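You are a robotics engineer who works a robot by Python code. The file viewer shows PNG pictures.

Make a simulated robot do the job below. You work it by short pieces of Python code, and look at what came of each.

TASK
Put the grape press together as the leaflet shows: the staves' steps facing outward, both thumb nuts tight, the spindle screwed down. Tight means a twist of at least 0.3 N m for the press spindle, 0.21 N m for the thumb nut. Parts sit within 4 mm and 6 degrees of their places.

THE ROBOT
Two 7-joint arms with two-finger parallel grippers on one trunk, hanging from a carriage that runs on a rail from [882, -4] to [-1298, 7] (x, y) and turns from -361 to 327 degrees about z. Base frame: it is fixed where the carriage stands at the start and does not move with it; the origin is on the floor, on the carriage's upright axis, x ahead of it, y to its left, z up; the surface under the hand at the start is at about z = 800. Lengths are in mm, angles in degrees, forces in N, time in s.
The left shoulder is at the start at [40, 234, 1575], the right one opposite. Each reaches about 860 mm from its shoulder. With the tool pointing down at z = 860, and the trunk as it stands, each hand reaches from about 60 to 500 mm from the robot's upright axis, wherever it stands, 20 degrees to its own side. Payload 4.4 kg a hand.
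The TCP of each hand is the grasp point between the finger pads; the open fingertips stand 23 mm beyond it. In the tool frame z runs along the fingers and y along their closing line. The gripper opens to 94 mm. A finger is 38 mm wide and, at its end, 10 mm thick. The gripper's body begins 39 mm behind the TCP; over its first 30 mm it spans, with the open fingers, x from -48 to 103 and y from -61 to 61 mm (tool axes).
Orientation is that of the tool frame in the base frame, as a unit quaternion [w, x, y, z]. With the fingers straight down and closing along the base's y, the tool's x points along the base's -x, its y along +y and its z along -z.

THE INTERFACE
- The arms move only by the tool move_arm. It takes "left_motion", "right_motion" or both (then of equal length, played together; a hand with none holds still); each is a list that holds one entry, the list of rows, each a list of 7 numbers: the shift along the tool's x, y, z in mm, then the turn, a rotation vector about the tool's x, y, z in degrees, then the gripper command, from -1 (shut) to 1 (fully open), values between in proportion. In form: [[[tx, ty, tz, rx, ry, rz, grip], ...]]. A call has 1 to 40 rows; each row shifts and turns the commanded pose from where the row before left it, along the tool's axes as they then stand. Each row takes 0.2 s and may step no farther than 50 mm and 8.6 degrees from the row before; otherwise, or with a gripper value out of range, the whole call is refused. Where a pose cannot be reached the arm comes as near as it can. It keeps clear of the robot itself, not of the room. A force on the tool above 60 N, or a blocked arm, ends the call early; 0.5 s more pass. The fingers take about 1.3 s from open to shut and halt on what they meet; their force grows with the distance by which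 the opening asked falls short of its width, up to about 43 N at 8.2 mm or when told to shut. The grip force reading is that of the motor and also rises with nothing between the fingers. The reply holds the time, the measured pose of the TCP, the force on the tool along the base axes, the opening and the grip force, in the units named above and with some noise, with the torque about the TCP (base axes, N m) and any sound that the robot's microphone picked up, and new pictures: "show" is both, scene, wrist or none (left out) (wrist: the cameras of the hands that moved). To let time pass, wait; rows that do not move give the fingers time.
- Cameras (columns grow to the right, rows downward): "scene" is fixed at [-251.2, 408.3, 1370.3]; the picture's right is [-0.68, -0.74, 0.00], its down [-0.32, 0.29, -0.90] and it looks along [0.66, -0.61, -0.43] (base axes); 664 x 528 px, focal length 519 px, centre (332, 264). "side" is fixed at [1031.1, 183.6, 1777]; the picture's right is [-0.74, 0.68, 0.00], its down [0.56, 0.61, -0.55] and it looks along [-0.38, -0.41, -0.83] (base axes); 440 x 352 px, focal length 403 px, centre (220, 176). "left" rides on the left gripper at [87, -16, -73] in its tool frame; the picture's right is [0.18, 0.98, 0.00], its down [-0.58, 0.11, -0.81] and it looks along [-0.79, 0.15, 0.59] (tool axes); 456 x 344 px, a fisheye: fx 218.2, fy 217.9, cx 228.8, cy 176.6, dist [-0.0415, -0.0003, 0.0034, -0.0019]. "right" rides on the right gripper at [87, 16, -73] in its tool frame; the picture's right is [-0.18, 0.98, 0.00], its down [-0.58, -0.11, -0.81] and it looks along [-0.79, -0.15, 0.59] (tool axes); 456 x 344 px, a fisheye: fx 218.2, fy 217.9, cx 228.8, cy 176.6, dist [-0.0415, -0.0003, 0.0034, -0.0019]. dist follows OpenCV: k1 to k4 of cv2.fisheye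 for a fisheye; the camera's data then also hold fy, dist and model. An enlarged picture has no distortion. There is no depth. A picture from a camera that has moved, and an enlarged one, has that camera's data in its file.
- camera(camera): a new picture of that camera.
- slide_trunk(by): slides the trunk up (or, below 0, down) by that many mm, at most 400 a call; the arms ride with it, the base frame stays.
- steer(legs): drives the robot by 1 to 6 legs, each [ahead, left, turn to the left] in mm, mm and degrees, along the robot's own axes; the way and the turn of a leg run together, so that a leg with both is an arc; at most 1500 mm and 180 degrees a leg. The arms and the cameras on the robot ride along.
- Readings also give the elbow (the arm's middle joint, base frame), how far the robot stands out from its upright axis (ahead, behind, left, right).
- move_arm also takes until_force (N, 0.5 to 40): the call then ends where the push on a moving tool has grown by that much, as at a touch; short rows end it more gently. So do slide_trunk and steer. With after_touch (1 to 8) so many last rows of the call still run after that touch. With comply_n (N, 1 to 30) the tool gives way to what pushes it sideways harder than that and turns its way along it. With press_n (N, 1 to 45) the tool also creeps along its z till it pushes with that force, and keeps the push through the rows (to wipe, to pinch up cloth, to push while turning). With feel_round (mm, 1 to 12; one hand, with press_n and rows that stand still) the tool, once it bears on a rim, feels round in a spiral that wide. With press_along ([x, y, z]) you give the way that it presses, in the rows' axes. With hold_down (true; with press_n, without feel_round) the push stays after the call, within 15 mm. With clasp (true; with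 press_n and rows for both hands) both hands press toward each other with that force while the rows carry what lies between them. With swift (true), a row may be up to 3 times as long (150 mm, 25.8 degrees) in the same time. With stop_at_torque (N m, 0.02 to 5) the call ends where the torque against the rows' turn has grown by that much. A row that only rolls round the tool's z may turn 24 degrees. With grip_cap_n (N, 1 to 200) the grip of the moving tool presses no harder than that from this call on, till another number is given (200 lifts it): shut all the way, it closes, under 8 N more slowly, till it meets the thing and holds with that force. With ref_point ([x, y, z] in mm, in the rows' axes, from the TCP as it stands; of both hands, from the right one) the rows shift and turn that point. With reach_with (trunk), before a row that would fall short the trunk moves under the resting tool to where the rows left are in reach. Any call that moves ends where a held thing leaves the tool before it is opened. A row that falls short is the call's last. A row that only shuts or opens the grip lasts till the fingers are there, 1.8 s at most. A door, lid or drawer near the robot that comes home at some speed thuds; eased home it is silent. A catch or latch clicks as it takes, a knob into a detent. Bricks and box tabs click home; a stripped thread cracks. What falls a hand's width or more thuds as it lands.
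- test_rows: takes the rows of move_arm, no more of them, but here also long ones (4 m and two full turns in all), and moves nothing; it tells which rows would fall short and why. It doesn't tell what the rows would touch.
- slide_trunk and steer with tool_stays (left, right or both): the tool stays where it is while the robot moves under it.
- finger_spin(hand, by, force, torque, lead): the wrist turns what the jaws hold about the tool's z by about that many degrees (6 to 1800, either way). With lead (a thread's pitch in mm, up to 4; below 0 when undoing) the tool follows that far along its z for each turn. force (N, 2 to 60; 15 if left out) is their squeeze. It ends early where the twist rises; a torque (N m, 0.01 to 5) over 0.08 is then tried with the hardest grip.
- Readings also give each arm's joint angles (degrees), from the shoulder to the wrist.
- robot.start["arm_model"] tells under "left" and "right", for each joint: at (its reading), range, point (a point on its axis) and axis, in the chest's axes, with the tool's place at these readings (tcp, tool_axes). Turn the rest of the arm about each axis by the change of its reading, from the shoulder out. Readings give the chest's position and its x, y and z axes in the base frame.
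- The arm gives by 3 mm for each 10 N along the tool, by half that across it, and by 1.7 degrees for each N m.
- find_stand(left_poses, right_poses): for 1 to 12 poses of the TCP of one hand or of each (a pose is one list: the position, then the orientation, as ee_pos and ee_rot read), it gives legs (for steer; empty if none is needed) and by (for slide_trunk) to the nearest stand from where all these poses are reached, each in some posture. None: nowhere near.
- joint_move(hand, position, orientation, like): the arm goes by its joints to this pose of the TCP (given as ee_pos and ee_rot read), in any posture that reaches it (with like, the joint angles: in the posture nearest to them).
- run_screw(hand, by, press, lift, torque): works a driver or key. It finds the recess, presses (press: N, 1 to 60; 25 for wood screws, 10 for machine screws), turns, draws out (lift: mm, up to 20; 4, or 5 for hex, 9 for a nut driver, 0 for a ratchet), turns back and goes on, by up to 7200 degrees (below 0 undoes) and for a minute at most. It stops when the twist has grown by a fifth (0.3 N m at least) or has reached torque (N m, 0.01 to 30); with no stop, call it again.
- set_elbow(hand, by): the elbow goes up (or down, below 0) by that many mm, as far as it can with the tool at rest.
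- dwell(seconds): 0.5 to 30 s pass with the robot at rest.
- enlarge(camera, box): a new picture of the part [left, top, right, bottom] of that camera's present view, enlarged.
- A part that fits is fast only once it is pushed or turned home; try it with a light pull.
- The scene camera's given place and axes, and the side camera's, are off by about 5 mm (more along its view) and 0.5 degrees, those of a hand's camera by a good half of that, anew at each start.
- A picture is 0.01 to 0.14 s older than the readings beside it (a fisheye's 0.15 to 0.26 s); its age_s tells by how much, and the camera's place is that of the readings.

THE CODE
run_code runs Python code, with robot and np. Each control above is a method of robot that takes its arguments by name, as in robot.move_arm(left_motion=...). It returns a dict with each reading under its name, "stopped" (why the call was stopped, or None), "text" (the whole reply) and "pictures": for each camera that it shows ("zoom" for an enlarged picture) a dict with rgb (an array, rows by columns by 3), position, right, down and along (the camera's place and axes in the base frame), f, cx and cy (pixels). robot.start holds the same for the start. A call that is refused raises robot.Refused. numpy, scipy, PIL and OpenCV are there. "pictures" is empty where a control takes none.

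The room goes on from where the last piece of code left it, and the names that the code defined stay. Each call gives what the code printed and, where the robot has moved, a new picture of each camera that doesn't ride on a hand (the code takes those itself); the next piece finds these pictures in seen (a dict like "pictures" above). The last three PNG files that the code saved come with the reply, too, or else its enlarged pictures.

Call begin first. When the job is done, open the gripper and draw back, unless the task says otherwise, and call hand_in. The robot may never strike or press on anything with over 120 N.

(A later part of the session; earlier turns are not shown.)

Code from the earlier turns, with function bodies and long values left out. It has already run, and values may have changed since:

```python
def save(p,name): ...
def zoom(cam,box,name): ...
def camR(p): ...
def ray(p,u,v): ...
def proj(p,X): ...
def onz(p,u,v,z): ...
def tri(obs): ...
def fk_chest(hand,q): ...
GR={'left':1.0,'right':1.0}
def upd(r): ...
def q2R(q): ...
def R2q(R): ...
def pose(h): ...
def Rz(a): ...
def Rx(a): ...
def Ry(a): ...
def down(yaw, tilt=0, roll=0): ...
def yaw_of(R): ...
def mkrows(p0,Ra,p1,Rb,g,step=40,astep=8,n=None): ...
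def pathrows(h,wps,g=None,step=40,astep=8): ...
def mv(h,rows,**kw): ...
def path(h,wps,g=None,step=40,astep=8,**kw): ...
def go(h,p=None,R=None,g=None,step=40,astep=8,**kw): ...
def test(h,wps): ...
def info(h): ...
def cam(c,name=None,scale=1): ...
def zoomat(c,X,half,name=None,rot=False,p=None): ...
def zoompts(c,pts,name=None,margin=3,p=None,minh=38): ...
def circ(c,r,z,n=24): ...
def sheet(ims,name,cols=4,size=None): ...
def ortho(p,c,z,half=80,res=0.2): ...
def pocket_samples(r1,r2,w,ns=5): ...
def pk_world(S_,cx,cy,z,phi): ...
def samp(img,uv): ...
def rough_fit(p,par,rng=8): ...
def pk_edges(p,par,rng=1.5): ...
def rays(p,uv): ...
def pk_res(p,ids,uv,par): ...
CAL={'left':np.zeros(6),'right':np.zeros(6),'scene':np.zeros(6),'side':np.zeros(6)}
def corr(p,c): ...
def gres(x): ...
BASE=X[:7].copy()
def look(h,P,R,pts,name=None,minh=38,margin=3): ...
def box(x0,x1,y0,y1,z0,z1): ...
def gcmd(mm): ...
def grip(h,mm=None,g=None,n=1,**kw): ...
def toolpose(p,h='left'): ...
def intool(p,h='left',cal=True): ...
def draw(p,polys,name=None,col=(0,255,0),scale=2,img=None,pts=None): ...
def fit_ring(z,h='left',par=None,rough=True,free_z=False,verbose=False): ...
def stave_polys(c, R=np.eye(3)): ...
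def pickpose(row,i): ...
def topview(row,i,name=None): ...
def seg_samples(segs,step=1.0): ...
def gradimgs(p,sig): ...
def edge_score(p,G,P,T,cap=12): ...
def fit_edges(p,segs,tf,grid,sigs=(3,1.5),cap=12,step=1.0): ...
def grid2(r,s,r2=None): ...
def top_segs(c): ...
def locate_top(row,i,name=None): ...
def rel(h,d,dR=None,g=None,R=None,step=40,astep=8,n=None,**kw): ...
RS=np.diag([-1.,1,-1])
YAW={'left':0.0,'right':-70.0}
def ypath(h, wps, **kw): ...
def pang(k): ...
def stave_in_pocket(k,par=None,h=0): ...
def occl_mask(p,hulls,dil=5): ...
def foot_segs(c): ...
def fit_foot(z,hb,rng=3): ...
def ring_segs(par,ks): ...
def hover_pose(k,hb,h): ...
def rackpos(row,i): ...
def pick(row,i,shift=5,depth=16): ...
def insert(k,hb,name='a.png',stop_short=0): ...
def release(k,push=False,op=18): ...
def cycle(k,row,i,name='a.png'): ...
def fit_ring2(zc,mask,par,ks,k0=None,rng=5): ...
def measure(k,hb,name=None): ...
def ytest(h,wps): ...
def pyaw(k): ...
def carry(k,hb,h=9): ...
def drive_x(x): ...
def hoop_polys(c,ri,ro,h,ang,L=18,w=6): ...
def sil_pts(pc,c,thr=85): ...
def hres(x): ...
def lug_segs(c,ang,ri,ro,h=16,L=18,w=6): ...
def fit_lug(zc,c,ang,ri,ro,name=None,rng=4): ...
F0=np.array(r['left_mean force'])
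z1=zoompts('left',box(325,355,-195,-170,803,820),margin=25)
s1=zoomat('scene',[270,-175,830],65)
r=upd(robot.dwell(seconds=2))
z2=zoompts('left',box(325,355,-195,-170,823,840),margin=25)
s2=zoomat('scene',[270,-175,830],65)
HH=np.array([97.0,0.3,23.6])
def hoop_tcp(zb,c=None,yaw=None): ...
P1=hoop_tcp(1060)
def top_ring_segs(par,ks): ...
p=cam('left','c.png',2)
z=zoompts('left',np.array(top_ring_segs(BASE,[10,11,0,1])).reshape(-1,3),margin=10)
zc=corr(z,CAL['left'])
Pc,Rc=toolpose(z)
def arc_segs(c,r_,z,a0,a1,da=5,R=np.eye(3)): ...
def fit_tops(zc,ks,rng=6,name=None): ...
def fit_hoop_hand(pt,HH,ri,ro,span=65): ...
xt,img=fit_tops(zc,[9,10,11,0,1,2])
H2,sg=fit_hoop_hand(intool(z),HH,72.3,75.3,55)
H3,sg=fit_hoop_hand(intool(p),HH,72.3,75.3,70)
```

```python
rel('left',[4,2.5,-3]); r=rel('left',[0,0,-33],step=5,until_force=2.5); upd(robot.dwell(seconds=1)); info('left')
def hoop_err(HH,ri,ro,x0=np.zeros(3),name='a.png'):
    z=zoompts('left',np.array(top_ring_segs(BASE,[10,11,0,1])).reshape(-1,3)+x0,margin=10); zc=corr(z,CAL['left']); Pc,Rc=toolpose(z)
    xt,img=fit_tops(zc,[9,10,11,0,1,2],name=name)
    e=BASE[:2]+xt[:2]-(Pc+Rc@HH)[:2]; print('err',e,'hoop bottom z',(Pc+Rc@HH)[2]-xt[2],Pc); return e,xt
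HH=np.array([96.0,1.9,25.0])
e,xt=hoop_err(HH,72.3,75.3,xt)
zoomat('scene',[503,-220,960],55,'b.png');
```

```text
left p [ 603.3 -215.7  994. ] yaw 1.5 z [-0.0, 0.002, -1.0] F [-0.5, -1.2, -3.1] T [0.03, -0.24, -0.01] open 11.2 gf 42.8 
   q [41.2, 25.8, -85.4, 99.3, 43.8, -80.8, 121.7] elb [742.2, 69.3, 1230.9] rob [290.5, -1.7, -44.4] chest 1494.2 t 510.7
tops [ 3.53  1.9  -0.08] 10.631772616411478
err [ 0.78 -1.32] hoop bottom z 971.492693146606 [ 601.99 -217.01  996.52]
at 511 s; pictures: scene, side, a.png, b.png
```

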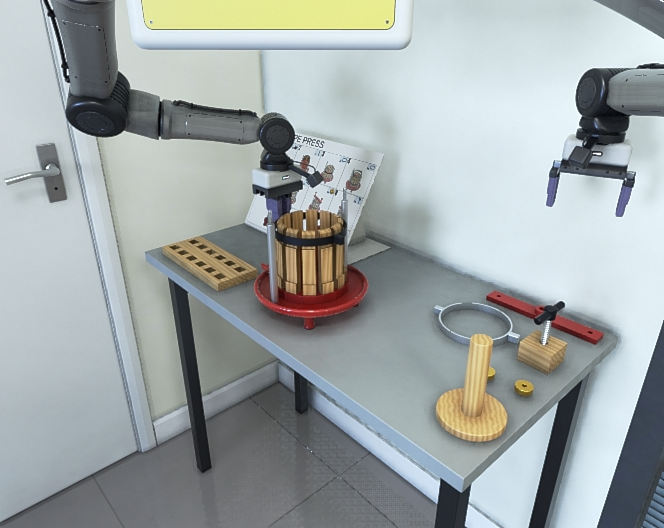

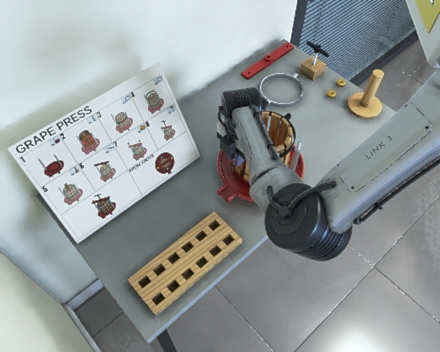

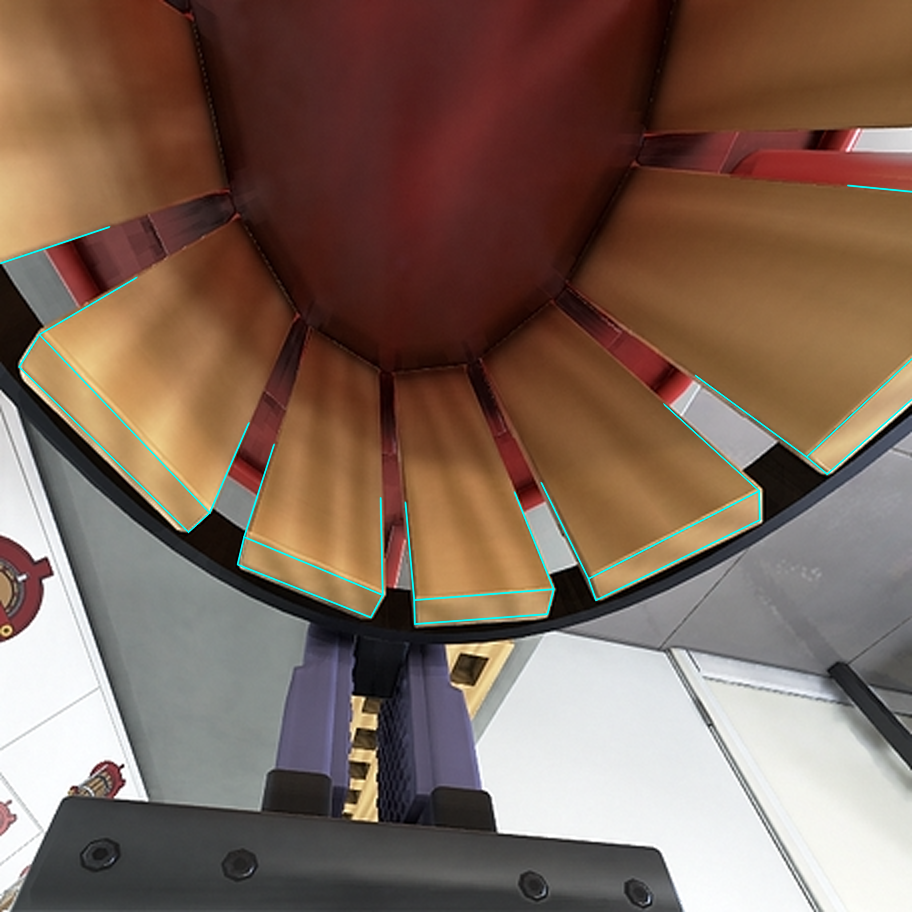

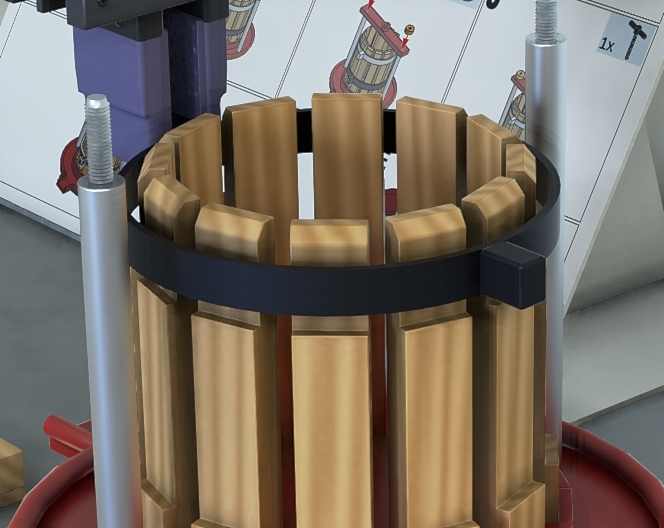

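```python
rel('left',[e[0],e[1],-2]); r=mv('left',[[0,0,1.5,0,0,0,-1]]*12,until_force=2.5); upd(robot.dwell(seconds=1)); info('left')
e,xt=hoop_err(HH,72.3,75.3,xt)
zoomat('scene',[503,-220,950],55,'b.png');
```

```text
left p [ 604.7 -217.1  975.7] yaw 1.5 z [-0.0, 0.002, -1.0] F [0.5, -0.2, -1.1] T [0.01, -0.22, -0.01] open 11.2 gf 42.7 
   q [39.9, 24.8, -85.7, 95.7, 42.7, -78.4, 120.4] elb [739.5, 68.8, 1222.0] rob [290.5, -1.7, -44.4] chest 1494.2 t 515.2
tops [ 2.68  1.98 -0.73] 10.443158050167296
err [0.03 0.45] hoop bottom z 951.6347176979322 [ 601.91 -218.57  975.94]
at 515 s; pictures: scene, side, a.png, b.png
```

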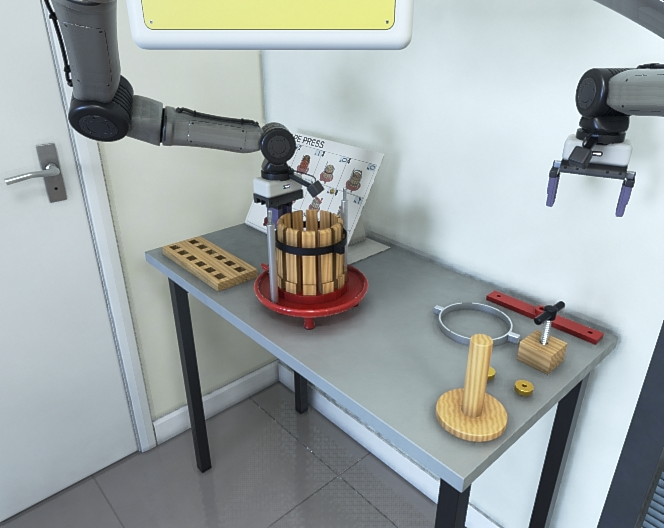

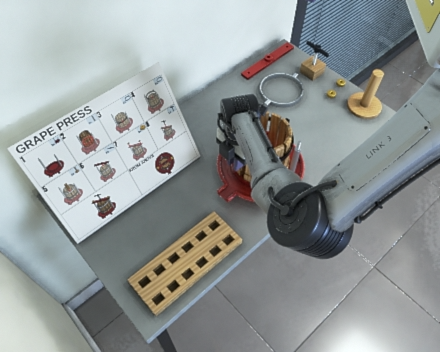

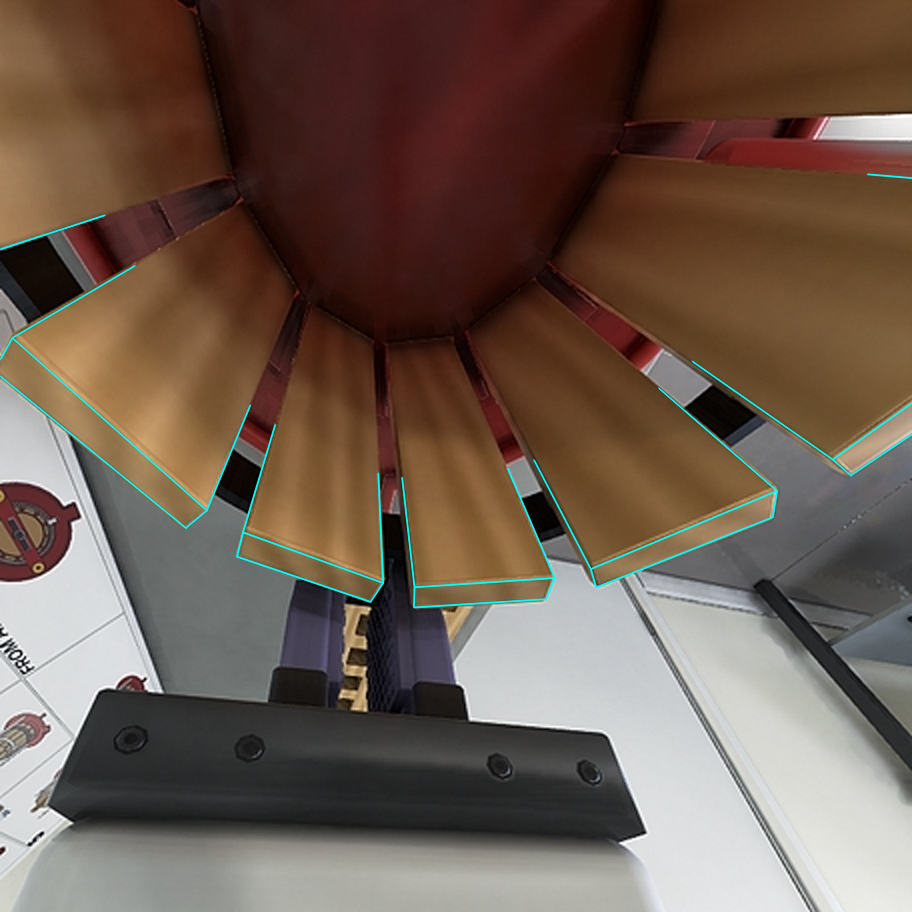

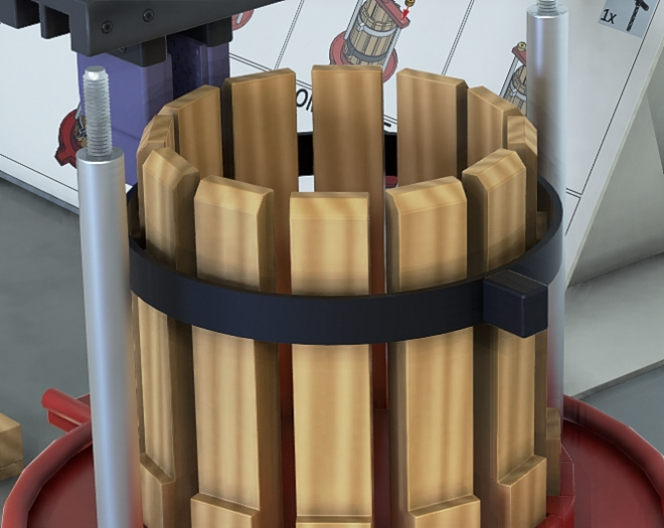

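```python
r=mv('left',[[0,0,3,0,0,0,-1]]*10,until_force=3); info('left')
if not r['stopped']:
    dz=pose('left')[0][2]-925; n=int(np.ceil(dz/3))
    r=mv('left',[[0,0,dz/n,0,0,0,-1]]*n,until_force=3); 
upd(robot.dwell(seconds=1)); info('left')
cam('left','a.png',2)
zoomat('scene',[520,-220,950],70,'b.png');
```

```text
left p [ 603.7 -219.5  945.8] yaw 1.5 z [-0.0, 0.002, -1.0] F [0.0, -0.4, -2.7] T [0.03, -0.28, 0.01] open 11.2 gf 42.6 
   q [38.9, 23.3, -87.2, 90.6, 41.9, -74.5, 119.2] elb [727.2, 62.1, 1215.6] rob [290.4, -1.7, -44.4] chest 1493.2 t 517.6
left p [ 603.9 -217.4  925.1] yaw 1.5 z [-0.0, 0.002, -1.0] F [-0.1, 0.8, -1.2] T [0.02, -0.23, -0.02] open 11.2 gf 43.0 
   q [37.7, 22.2, -87.3, 87.0, 41.1, -72.1, 118.0] elb [721.7, 62.3, 1209.2] rob [290.5, -1.7, -44.4] chest 1493.2 t 520.4
at 520 s; pictures: scene, side, a.png, b.png
```

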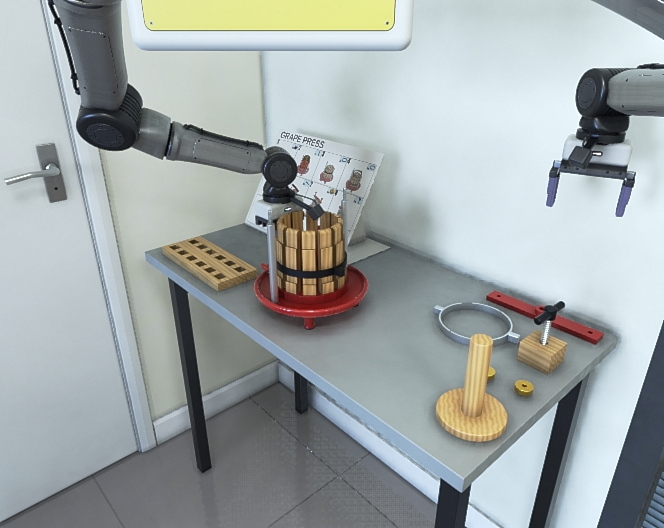

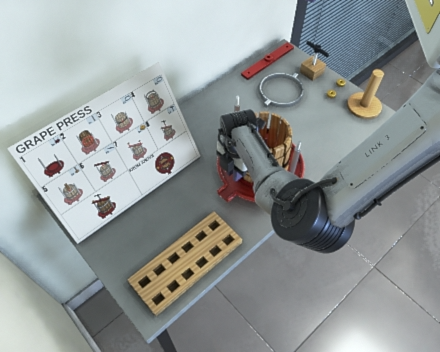

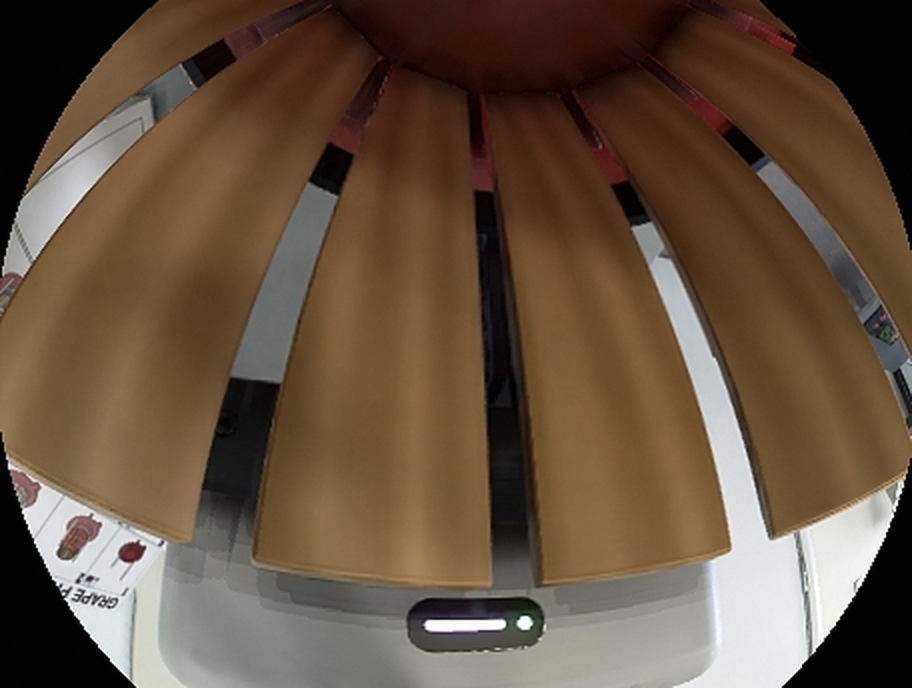

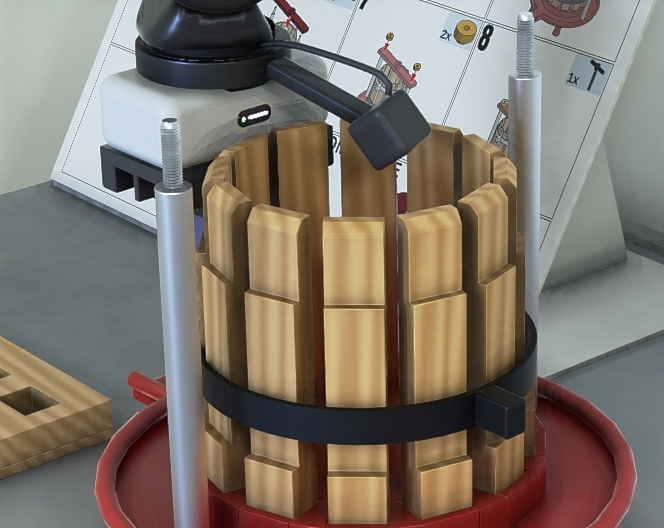

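```python
r=mv('left',[[0,0,1.5,0,0,0,-1]]*9,until_force=3); upd(robot.dwell(seconds=1)); info('left')
zoomat('scene',[520,-220,950],70,'b.png');
```

```text
left p [ 604.  -218.1  910.3] yaw 1.5 z [-0.002, -0.002, -1.0] F [-0.7, -0.2, 1.2] T [-0.03, -0.1, 0.01] open 11.2 gf 42.8 
   q [36.7, 21.2, -87.3, 84.0, 40.7, -70.1, 116.8] elb [714.4, 61.1, 1203.0] rob [290.5, -1.7, -44.4] chest 1493.2 t 523.6
at 524 s; pictures: scene, side, b.png
```

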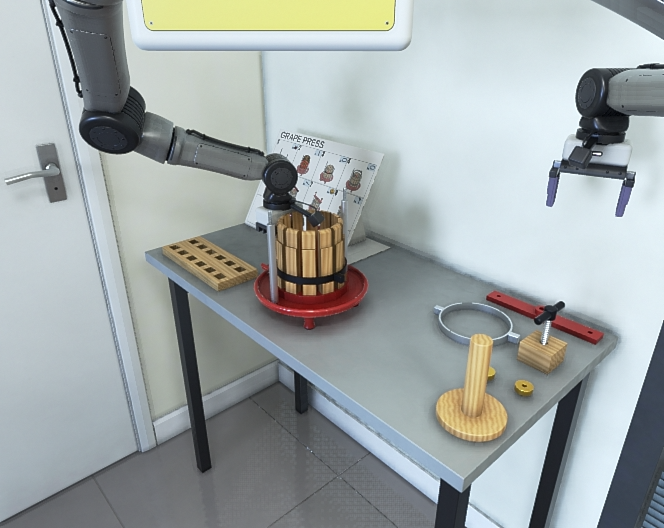

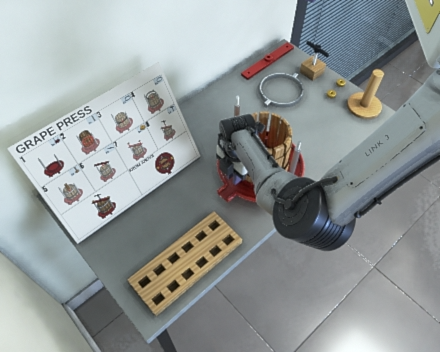

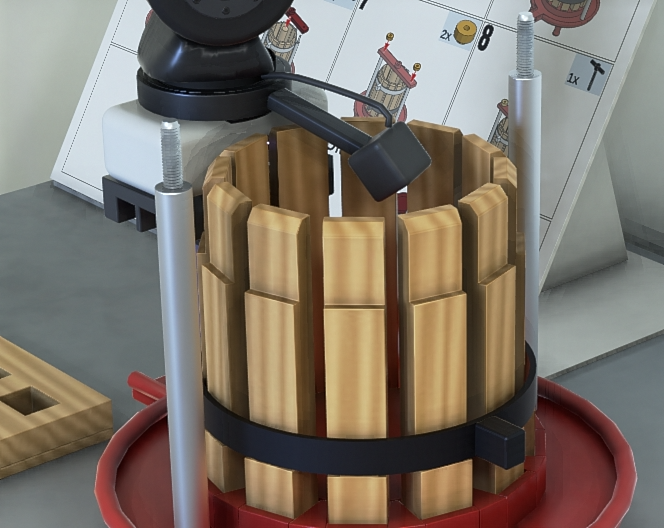

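```python
grip('left',24); upd(robot.dwell(seconds=0.5))
rel('left',[4,0,4]); r=rel('left',[0,0,60],step=10,until_force=4); r=rel('left',[0,0,120],step=30); info('left')
BO=np.array([3.2,1.9,0]) # base offset at this stand
zoomat('scene',[503,-220,930],65,'b.png');
```

```text
left p [ 609.2 -219.5 1094. ] yaw 1.5 z [-0.002, -0.002, -1.0] F [0.3, 0.4, -0.2] T [-0.02, -0.01, 0.04] open 24.4 gf 0.0 
   q [48.0, 28.5, -81.6, 111.9, 51.6, -91.4, 126.2] elb [775.6, 63.3, 1266.6] rob [290.4, -1.7, -44.4] chest 1494.6 t 529.8
at 530 s; pictures: scene, side, b.png
```

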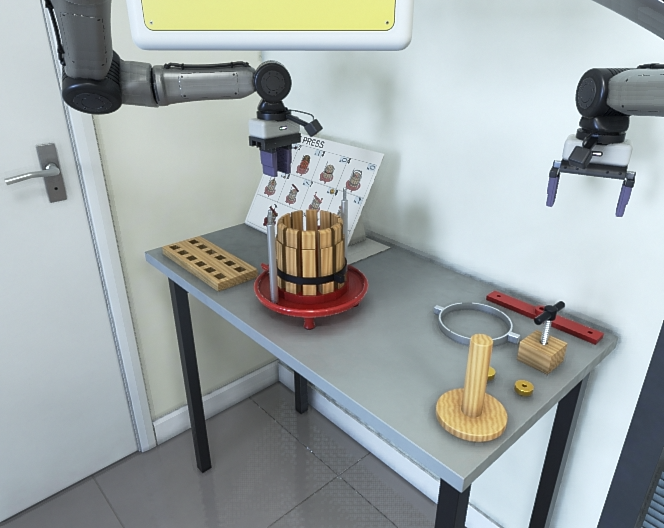

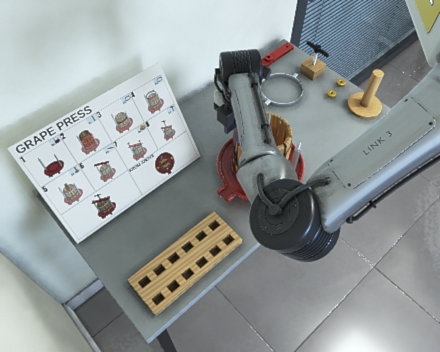

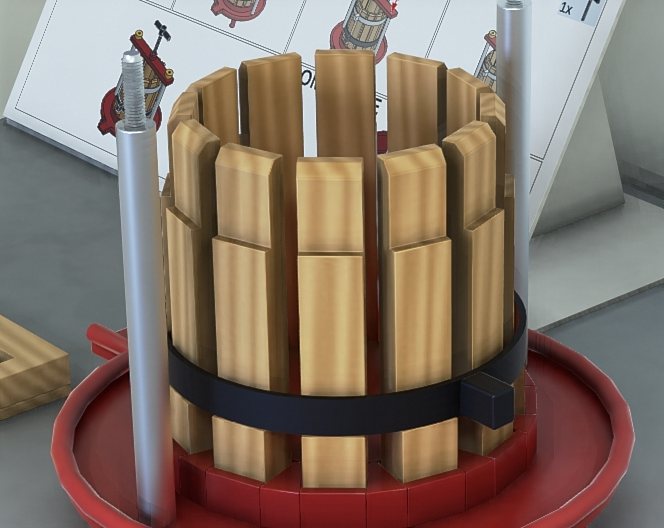

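```python
rel('left',[0,0,15]); drive_x(70)
r=upd(robot.steer(legs=[[0,0,-40]])); print(r['stopped']); info('left'); info('right'); YAW['left']=yaw_of(pose('left')[1]); print(r['stands out'])
```

```text
drive None [71.0, 2.0, -44.6]
None
left p [ 177.3 -370.3 1110.2] yaw -38.5 z [0.001, 0.002, -1.0] F [0.7, -0.1, 0.0] T [-0.01, -0.01, 0.02] open 24.4 gf 0.1 
   q [48.9, 28.6, -80.7, 113.7, 52.9, -93.4, 127.0] elb [489.5, -264.7, 1271.5] rob [76.5, -2.9, -84.8] chest 1492.0 t 534.5
right p [-386.  -200.7 1102.6] yaw -110.1 z [0.003, -0.0, -1.0] F [-0.9, 0.2, 0.4] T [0.0, -0.01, 0.0] open 93.9 gf 0.1 
   q [-56.3, 43.3, 31.5, 130.3, 50.1, -82.6, 34.2] elb [-439.7, 116.8, 1326.7] rob [76.5, -2.9, -84.8] chest 1492.0 t 534.5
[431.0, 235.0, 454.0, 580.0]
at 534 s; pictures: scene, side
```

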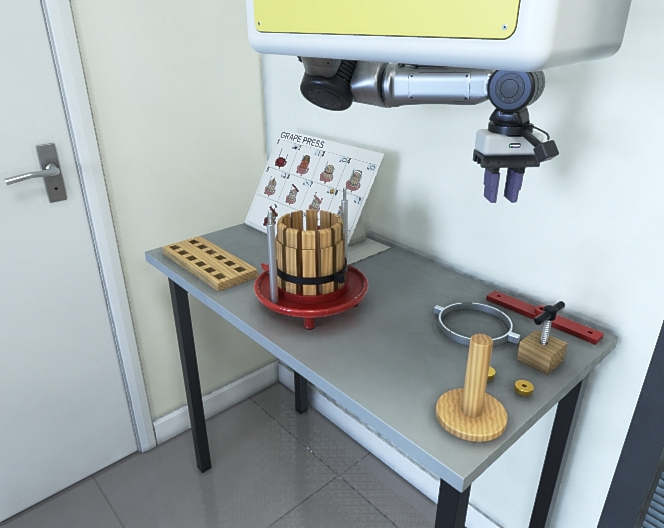

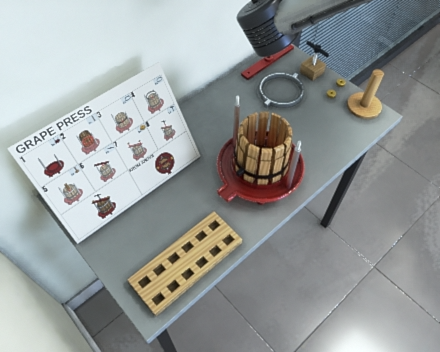

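```python
GR['left']=gcmd(30)
HS=np.array([210,-403.])
print(ytest('left',[([270,-390,1080],-171.7),([270,-394,1000],None),([303,-390,900],None),([303,-390,823],None)]))
ypath('left',[([270,-390,1080],-171.7),([270,-394,1000],None)]); upd(robot.dwell(seconds=0.5)); info('left')
z=zoompts('left',circ(HS,92,810)); zc=corr(z,CAL['left'])
draw(zc,hoop_polys([*HS,800],68.3,71.3,16,8.3),'a.png');
```

```text
every row is in reach
left p [ 269.9 -395.7  999.3] yaw -171.7 z [-0.002, -0.0, -1.0] F [0.4, 1.0, 0.9] T [-0.02, 0.01, 0.02] open 30.6 gf 0.0 
   q [60.0, 35.1, -106.7, 98.9, 57.1, -62.9, -11.4] elb [527.9, -277.4, 1322.0] rob [76.5, -2.9, -84.8] chest 1491.9 t 539.7
at 540 s; pictures: scene, side, a.png
```

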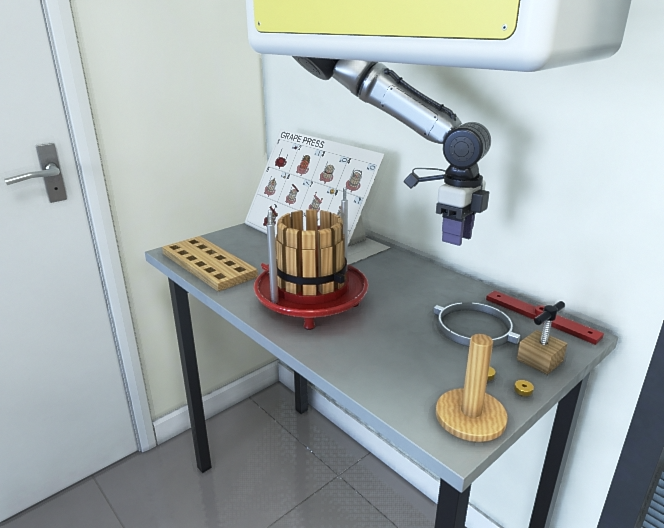

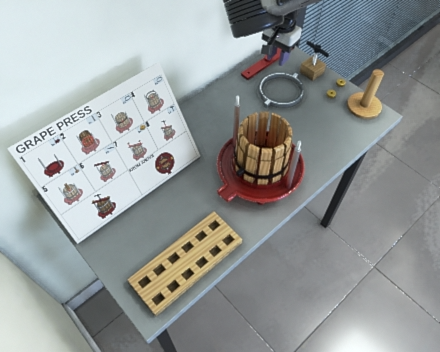

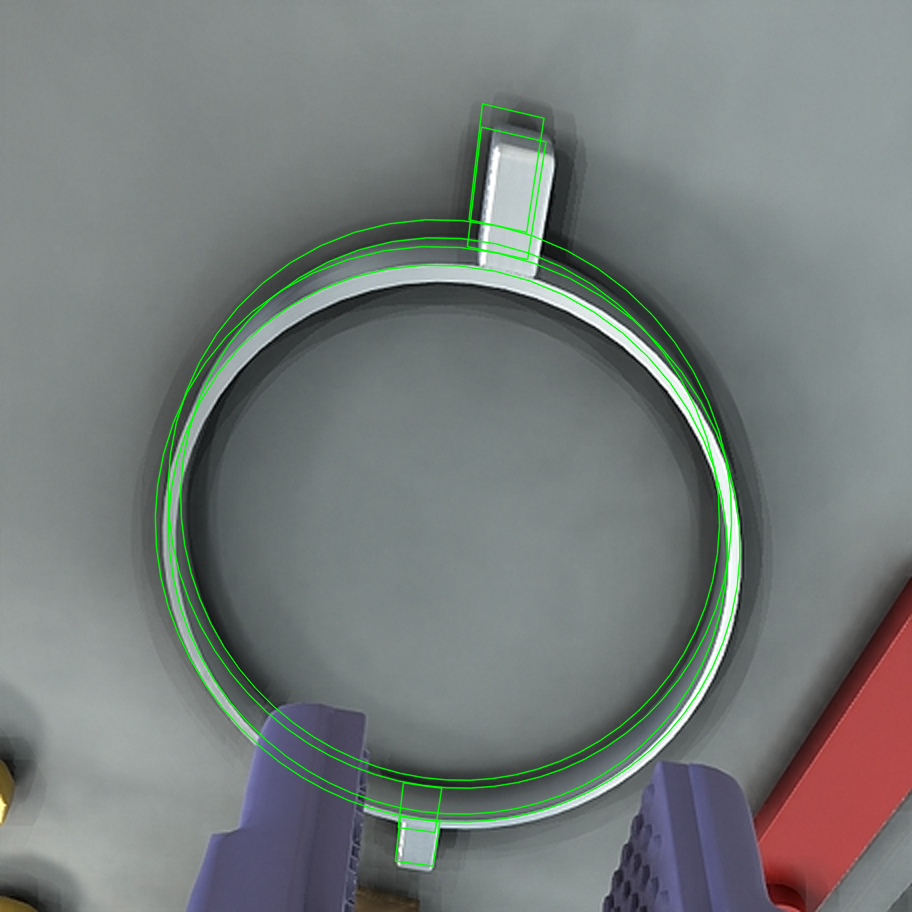

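```python
def hoop_top_segs(c,ri,ro,ang,h=16,L=18,w=6):
    R=Rz(ang); S_=arc_segs(c,ri,h,0,360,6,R)+arc_segs(c,ro,h,8,172,6,R)+arc_segs(c,ro,h,188,352,6,R)
    for s in(1,-1):
        for a,b in [((s*(ro+1),-w,h),(s*(ro+L),-w,h)),((s*(ro+1),w,h),(s*(ro+L),w,h)),((s*(ro+L),-w,h),(s*(ro+L),w,h))]:
            S_.append((np.array(c)+R@np.array(a,float),np.array(c)+R@np.array(b,float)))
    return S_
c0=np.array([*HS,800.])
def tfh(x,P,T):
    q=(P-c0)@Rz(x[2]).T; rr=np.linalg.norm(q[:,:2],axis=1)[:,None]; q[:,:2]*=(rr+x[3])/rr
    return q+c0+[x[0],x[1],0],T
x,s=fit_edges(zc,hoop_top_segs(c0,68.3,71.3,8.3),tfh,[(a,b,0,c) for a,b in grid2(5,0.7) for c in(-1.5,-.7,0)],sigs=(1.5,0.8),cap=25,step=2)
print(x,s); cS=c0+[x[0],x[1],0]; aS=8.3+x[2]; riS=68.3+x[3]; roS=71.3+x[3]
draw(zc,hoop_polys(cS,riS,roS,16,aS),'a.png')
Pc,Rc=toolpose(z); Pg=cS+Rz(aS)@[roS+21.5,0,0]+[0,0,23]; print(Pg,Pc)
rel('left',Pg+[0,0,30]-Pc,down(aS-180)@Rc.T,step=25); upd(robot.dwell(seconds=0.5)); info('left')
z=zoompts('left',box(255,305,-415,-370,800,820),margin=5); zc=corr(z,CAL['left']); Pc,Rc=toolpose(z)
c3,a3=fit_lug(zc,cS,aS,riS,roS,'b.png',rng=3); print('hoop centre in tool',Rc.T@(c3-Pc),Pc)
```

```text
[-2.18 -1.73 -0.62 -0.02] 22.59795780767801
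[ 299.76 -392.34  823.  ] [ 268.16 -394.95  999.35]
left p [ 302.4 -390.2  852.5] yaw -172.3 z [0.006, 0.002, -1.0] F [-0.3, 0.5, 0.6] T [0.01, 0.01, 0.0] open 30.6 gf 0.0 
   q [47.9, 27.3, -109.0, 71.3, 56.6, -46.2, -22.9] elb [483.4, -255.3, 1253.0] rob [76.5, -2.9, -84.8] chest 1491.7 t 541.9
lug [3.68 0.63 0.33] 15.260421528458323 [ 211.56 -404.56  800.  ]
hoop centre in tool [-92.79   1.29  52.37] [ 303.13 -390.98  852.75]
at 542 s; pictures: scene, side, a.png, b.png
```

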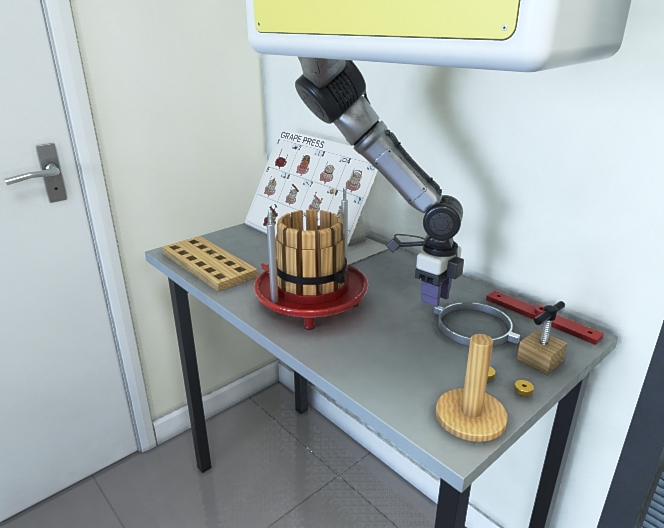

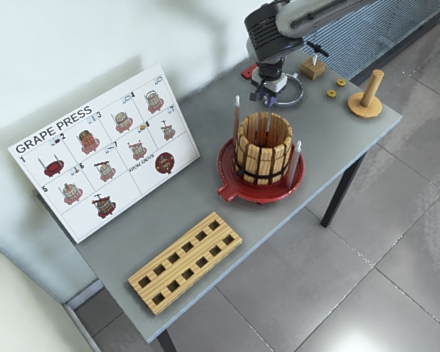

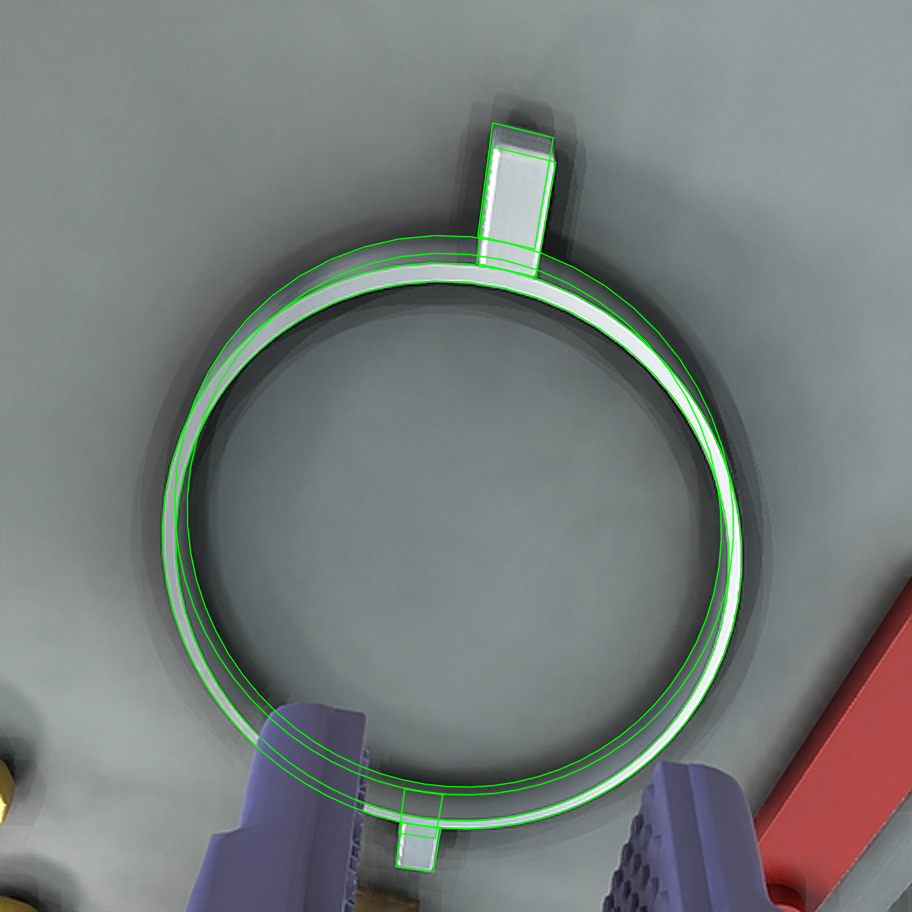

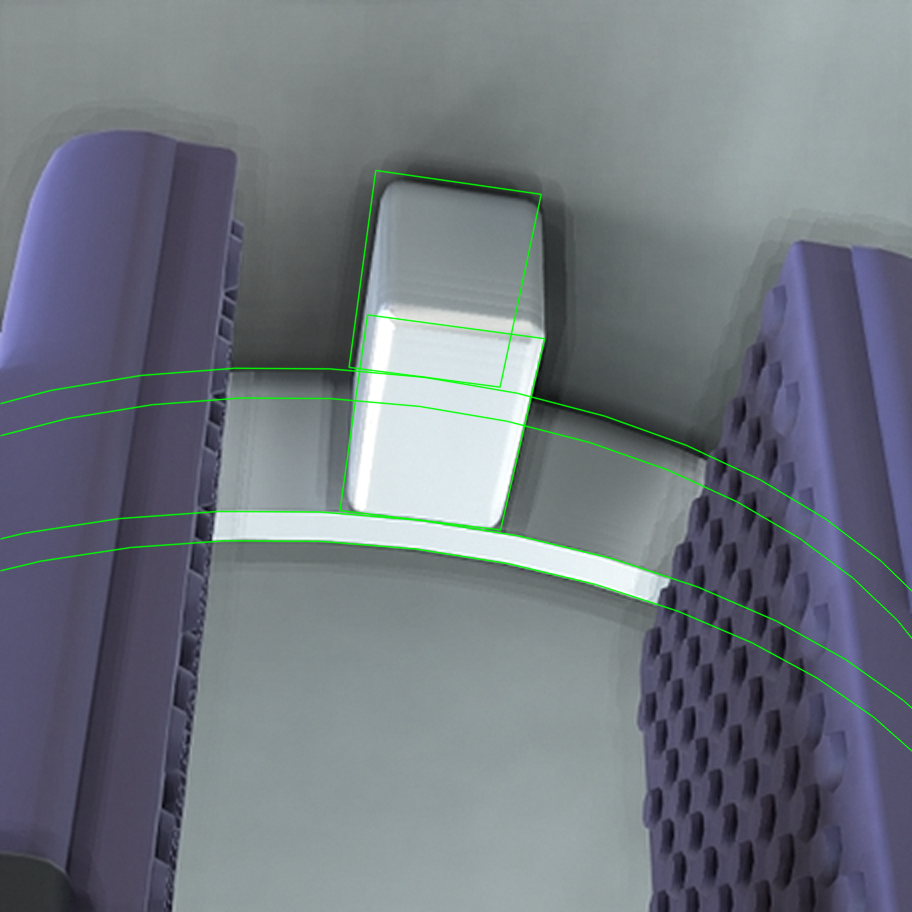

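```python
mv('left',[[0,0.6,10,0,0,0,GR['left']]]); r=mv('left',[[0,0,2,0,0,0,GR['left']]]*13,until_force=4); info('left')
mv('left',[[0,0,-0.8,0,0,0,GR['left']]]); r=upd(robot.dwell(seconds=2)); F0=np.array(r['left_mean force'])
grip('left',g=-1); upd(robot.dwell(seconds=0.5)); info('left')
s1=zoomat('scene',[225,-400,830],60)
rel('left',[0,0,20],step=5); r=upd(robot.dwell(seconds=2)); info('left'); print(np.array(r['left_mean force'])-F0)
s2=zoomat('scene',[225,-400,830],60); sheet([s1['rgb'],s2['rgb']],'a.png',2); cam('left','b.png',2);
```

```text
STOPPED: stopped in row 12 (left hand): the force on the tool changed by as much as was asked; the commanded pose now lies on the row's line, as far along as the tool got
left p [ 302.1 -392.5  823.7] yaw -172.3 z [0.006, 0.002, -1.0] F [0.7, -0.5, 0.6] T [-0.03, 0.01, -0.02] open 30.6 gf 0.1 
   q [44.9, 23.7, -108.3, 62.7, 58.7, -42.9, -27.3] elb [455.2, -245.6, 1235.1] rob [76.5, -2.9, -84.8] chest 1491.6 t 545.3
left p [ 303.1 -391.6  823.9] yaw -172.3 z [0.006, 0.002, -1.0] F [-0.5, 0.5, -0.2] T [0.01, 0.01, 0.0] open 11.4 gf 43.0 
   q [45.0, 23.8, -108.3, 63.0, 58.6, -43.1, -27.1] elb [457.3, -250.5, 1235.5] rob [76.5, -2.9, -84.8] chest 1491.7 t 549.1
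left p [ 303.7 -390.4  843.9] yaw -172.3 z [0.006, 0.002, -1.0] F [0.3, -0.7, -2.2] T [0.05, -0.2, 0.02] open 11.4 gf 42.7 
   q [46.7, 26.3, -108.1, 68.7, 57.0, -45.6, -24.5] elb [471.0, -250.9, 1249.0] rob [76.5, -2.9, -84.8] chest 1491.7 t 552.2
[-0.03 -0.13 -2.39]
at 552 s; pictures: scene, side, a.png, b.png
```

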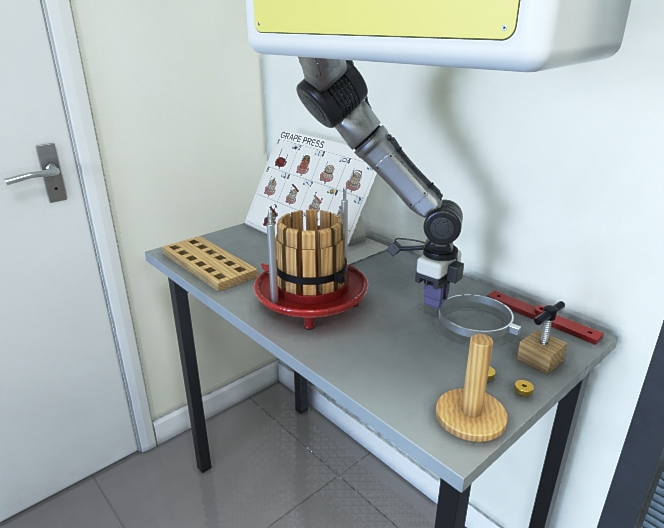

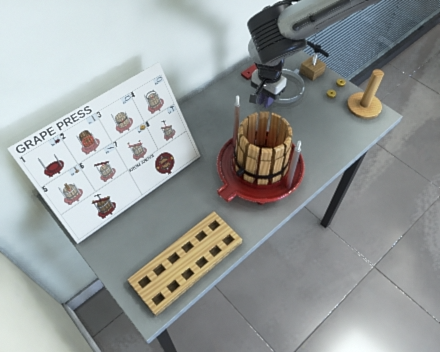

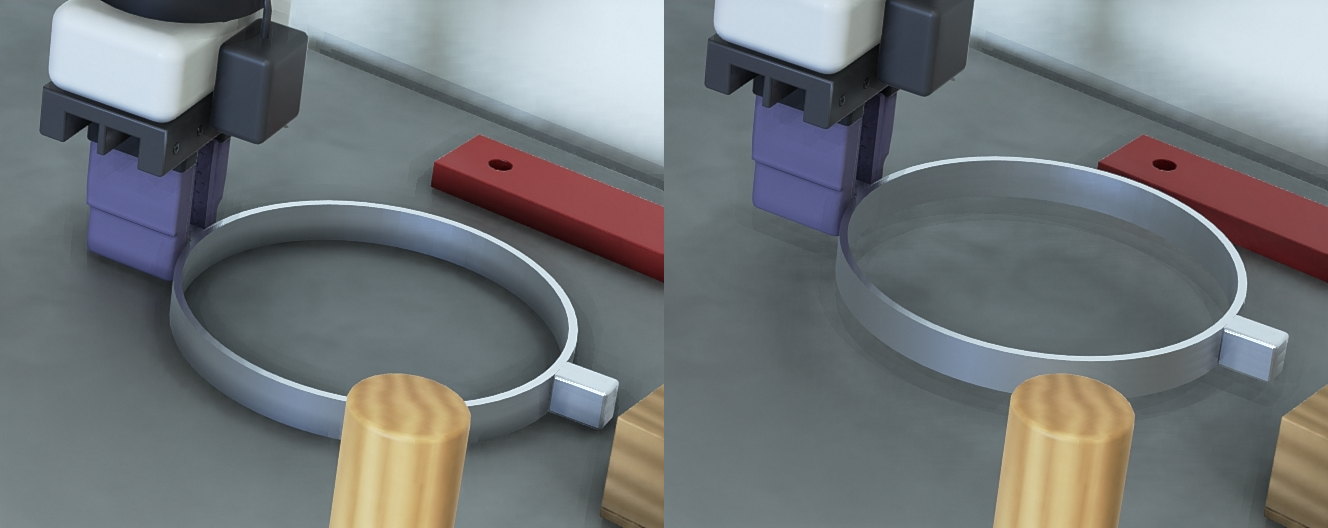

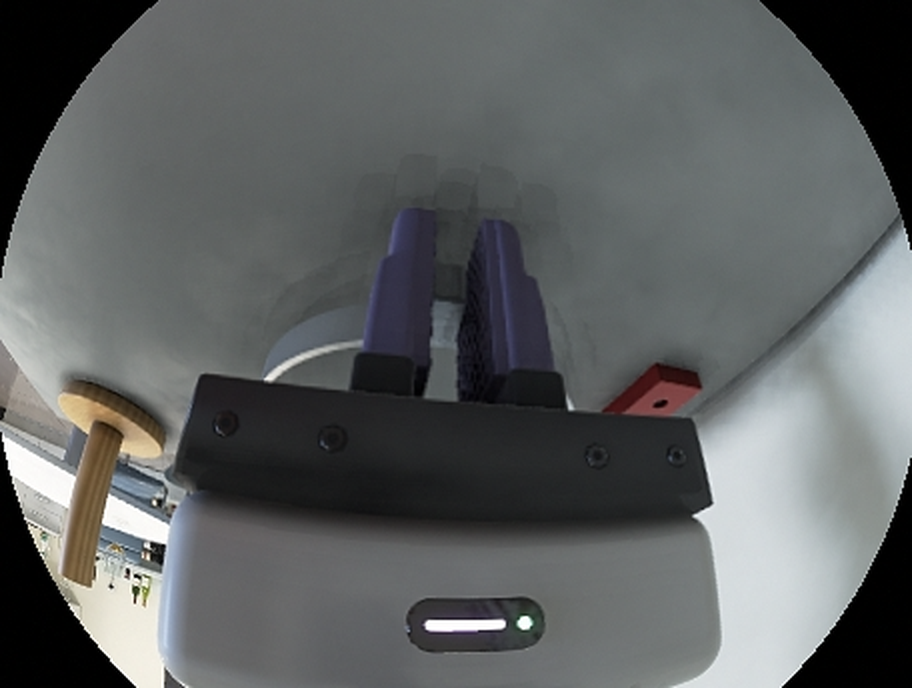

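```python
HH=np.array([-92.8,0.8,23.8]); YAW['left']=-172.3
P1=hoop_tcp(1072,yaw=BASE[3]-180); print(P1)
ypath('left',[([303,-391,P1[2]],None),(P1,BASE[3]-180)],step=14); upd(robot.dwell(seconds=0.5))
go('left',hoop_tcp(1010,yaw=BASE[3]-180),down(BASE[3]-180),step=10,until_force=4); upd(robot.dwell(seconds=1)); info('left')
z=zoompts('left',np.array(top_ring_segs(BASE,[10,11,0,1])).reshape(-1,3),margin=10); zc=corr(z,CAL['left']); Pc,Rc=toolpose(z)
img=draw(zc,[pl for k in(10,11,0,1) for pl in stave_polys(*stave_in_pocket(k,h=-18))[2:]],col=(0,255,255))
draw(zc,hoop_polys(Pc+Rc@HH,68.3,71.3,16,yaw_of(Rc)),'a.png',img=img)
zS=zoomat('scene',[503,-220,1000],55,'b.png'); zD=zoomat('side',[503,-220,1000],45,'c.png');
```

```text
[ 596.   -217.58 1095.8 ]
left p [ 596.  -216.6 1038. ] yaw -178.5 z [-0.004, 0.002, -1.0] F [-0.1, 0.2, -2.1] T [0.01, -0.2, 0.0] open 11.4 gf 42.7 
   q [57.1, 85.4, -111.1, 110.1, 61.9, -42.0, -55.7] elb [684.3, -26.3, 1449.9] rob [76.5, -2.9, -84.8] chest 1492.8 t 566.0
at 566 s; pictures: scene, side, a.png, b.png, c.png
```

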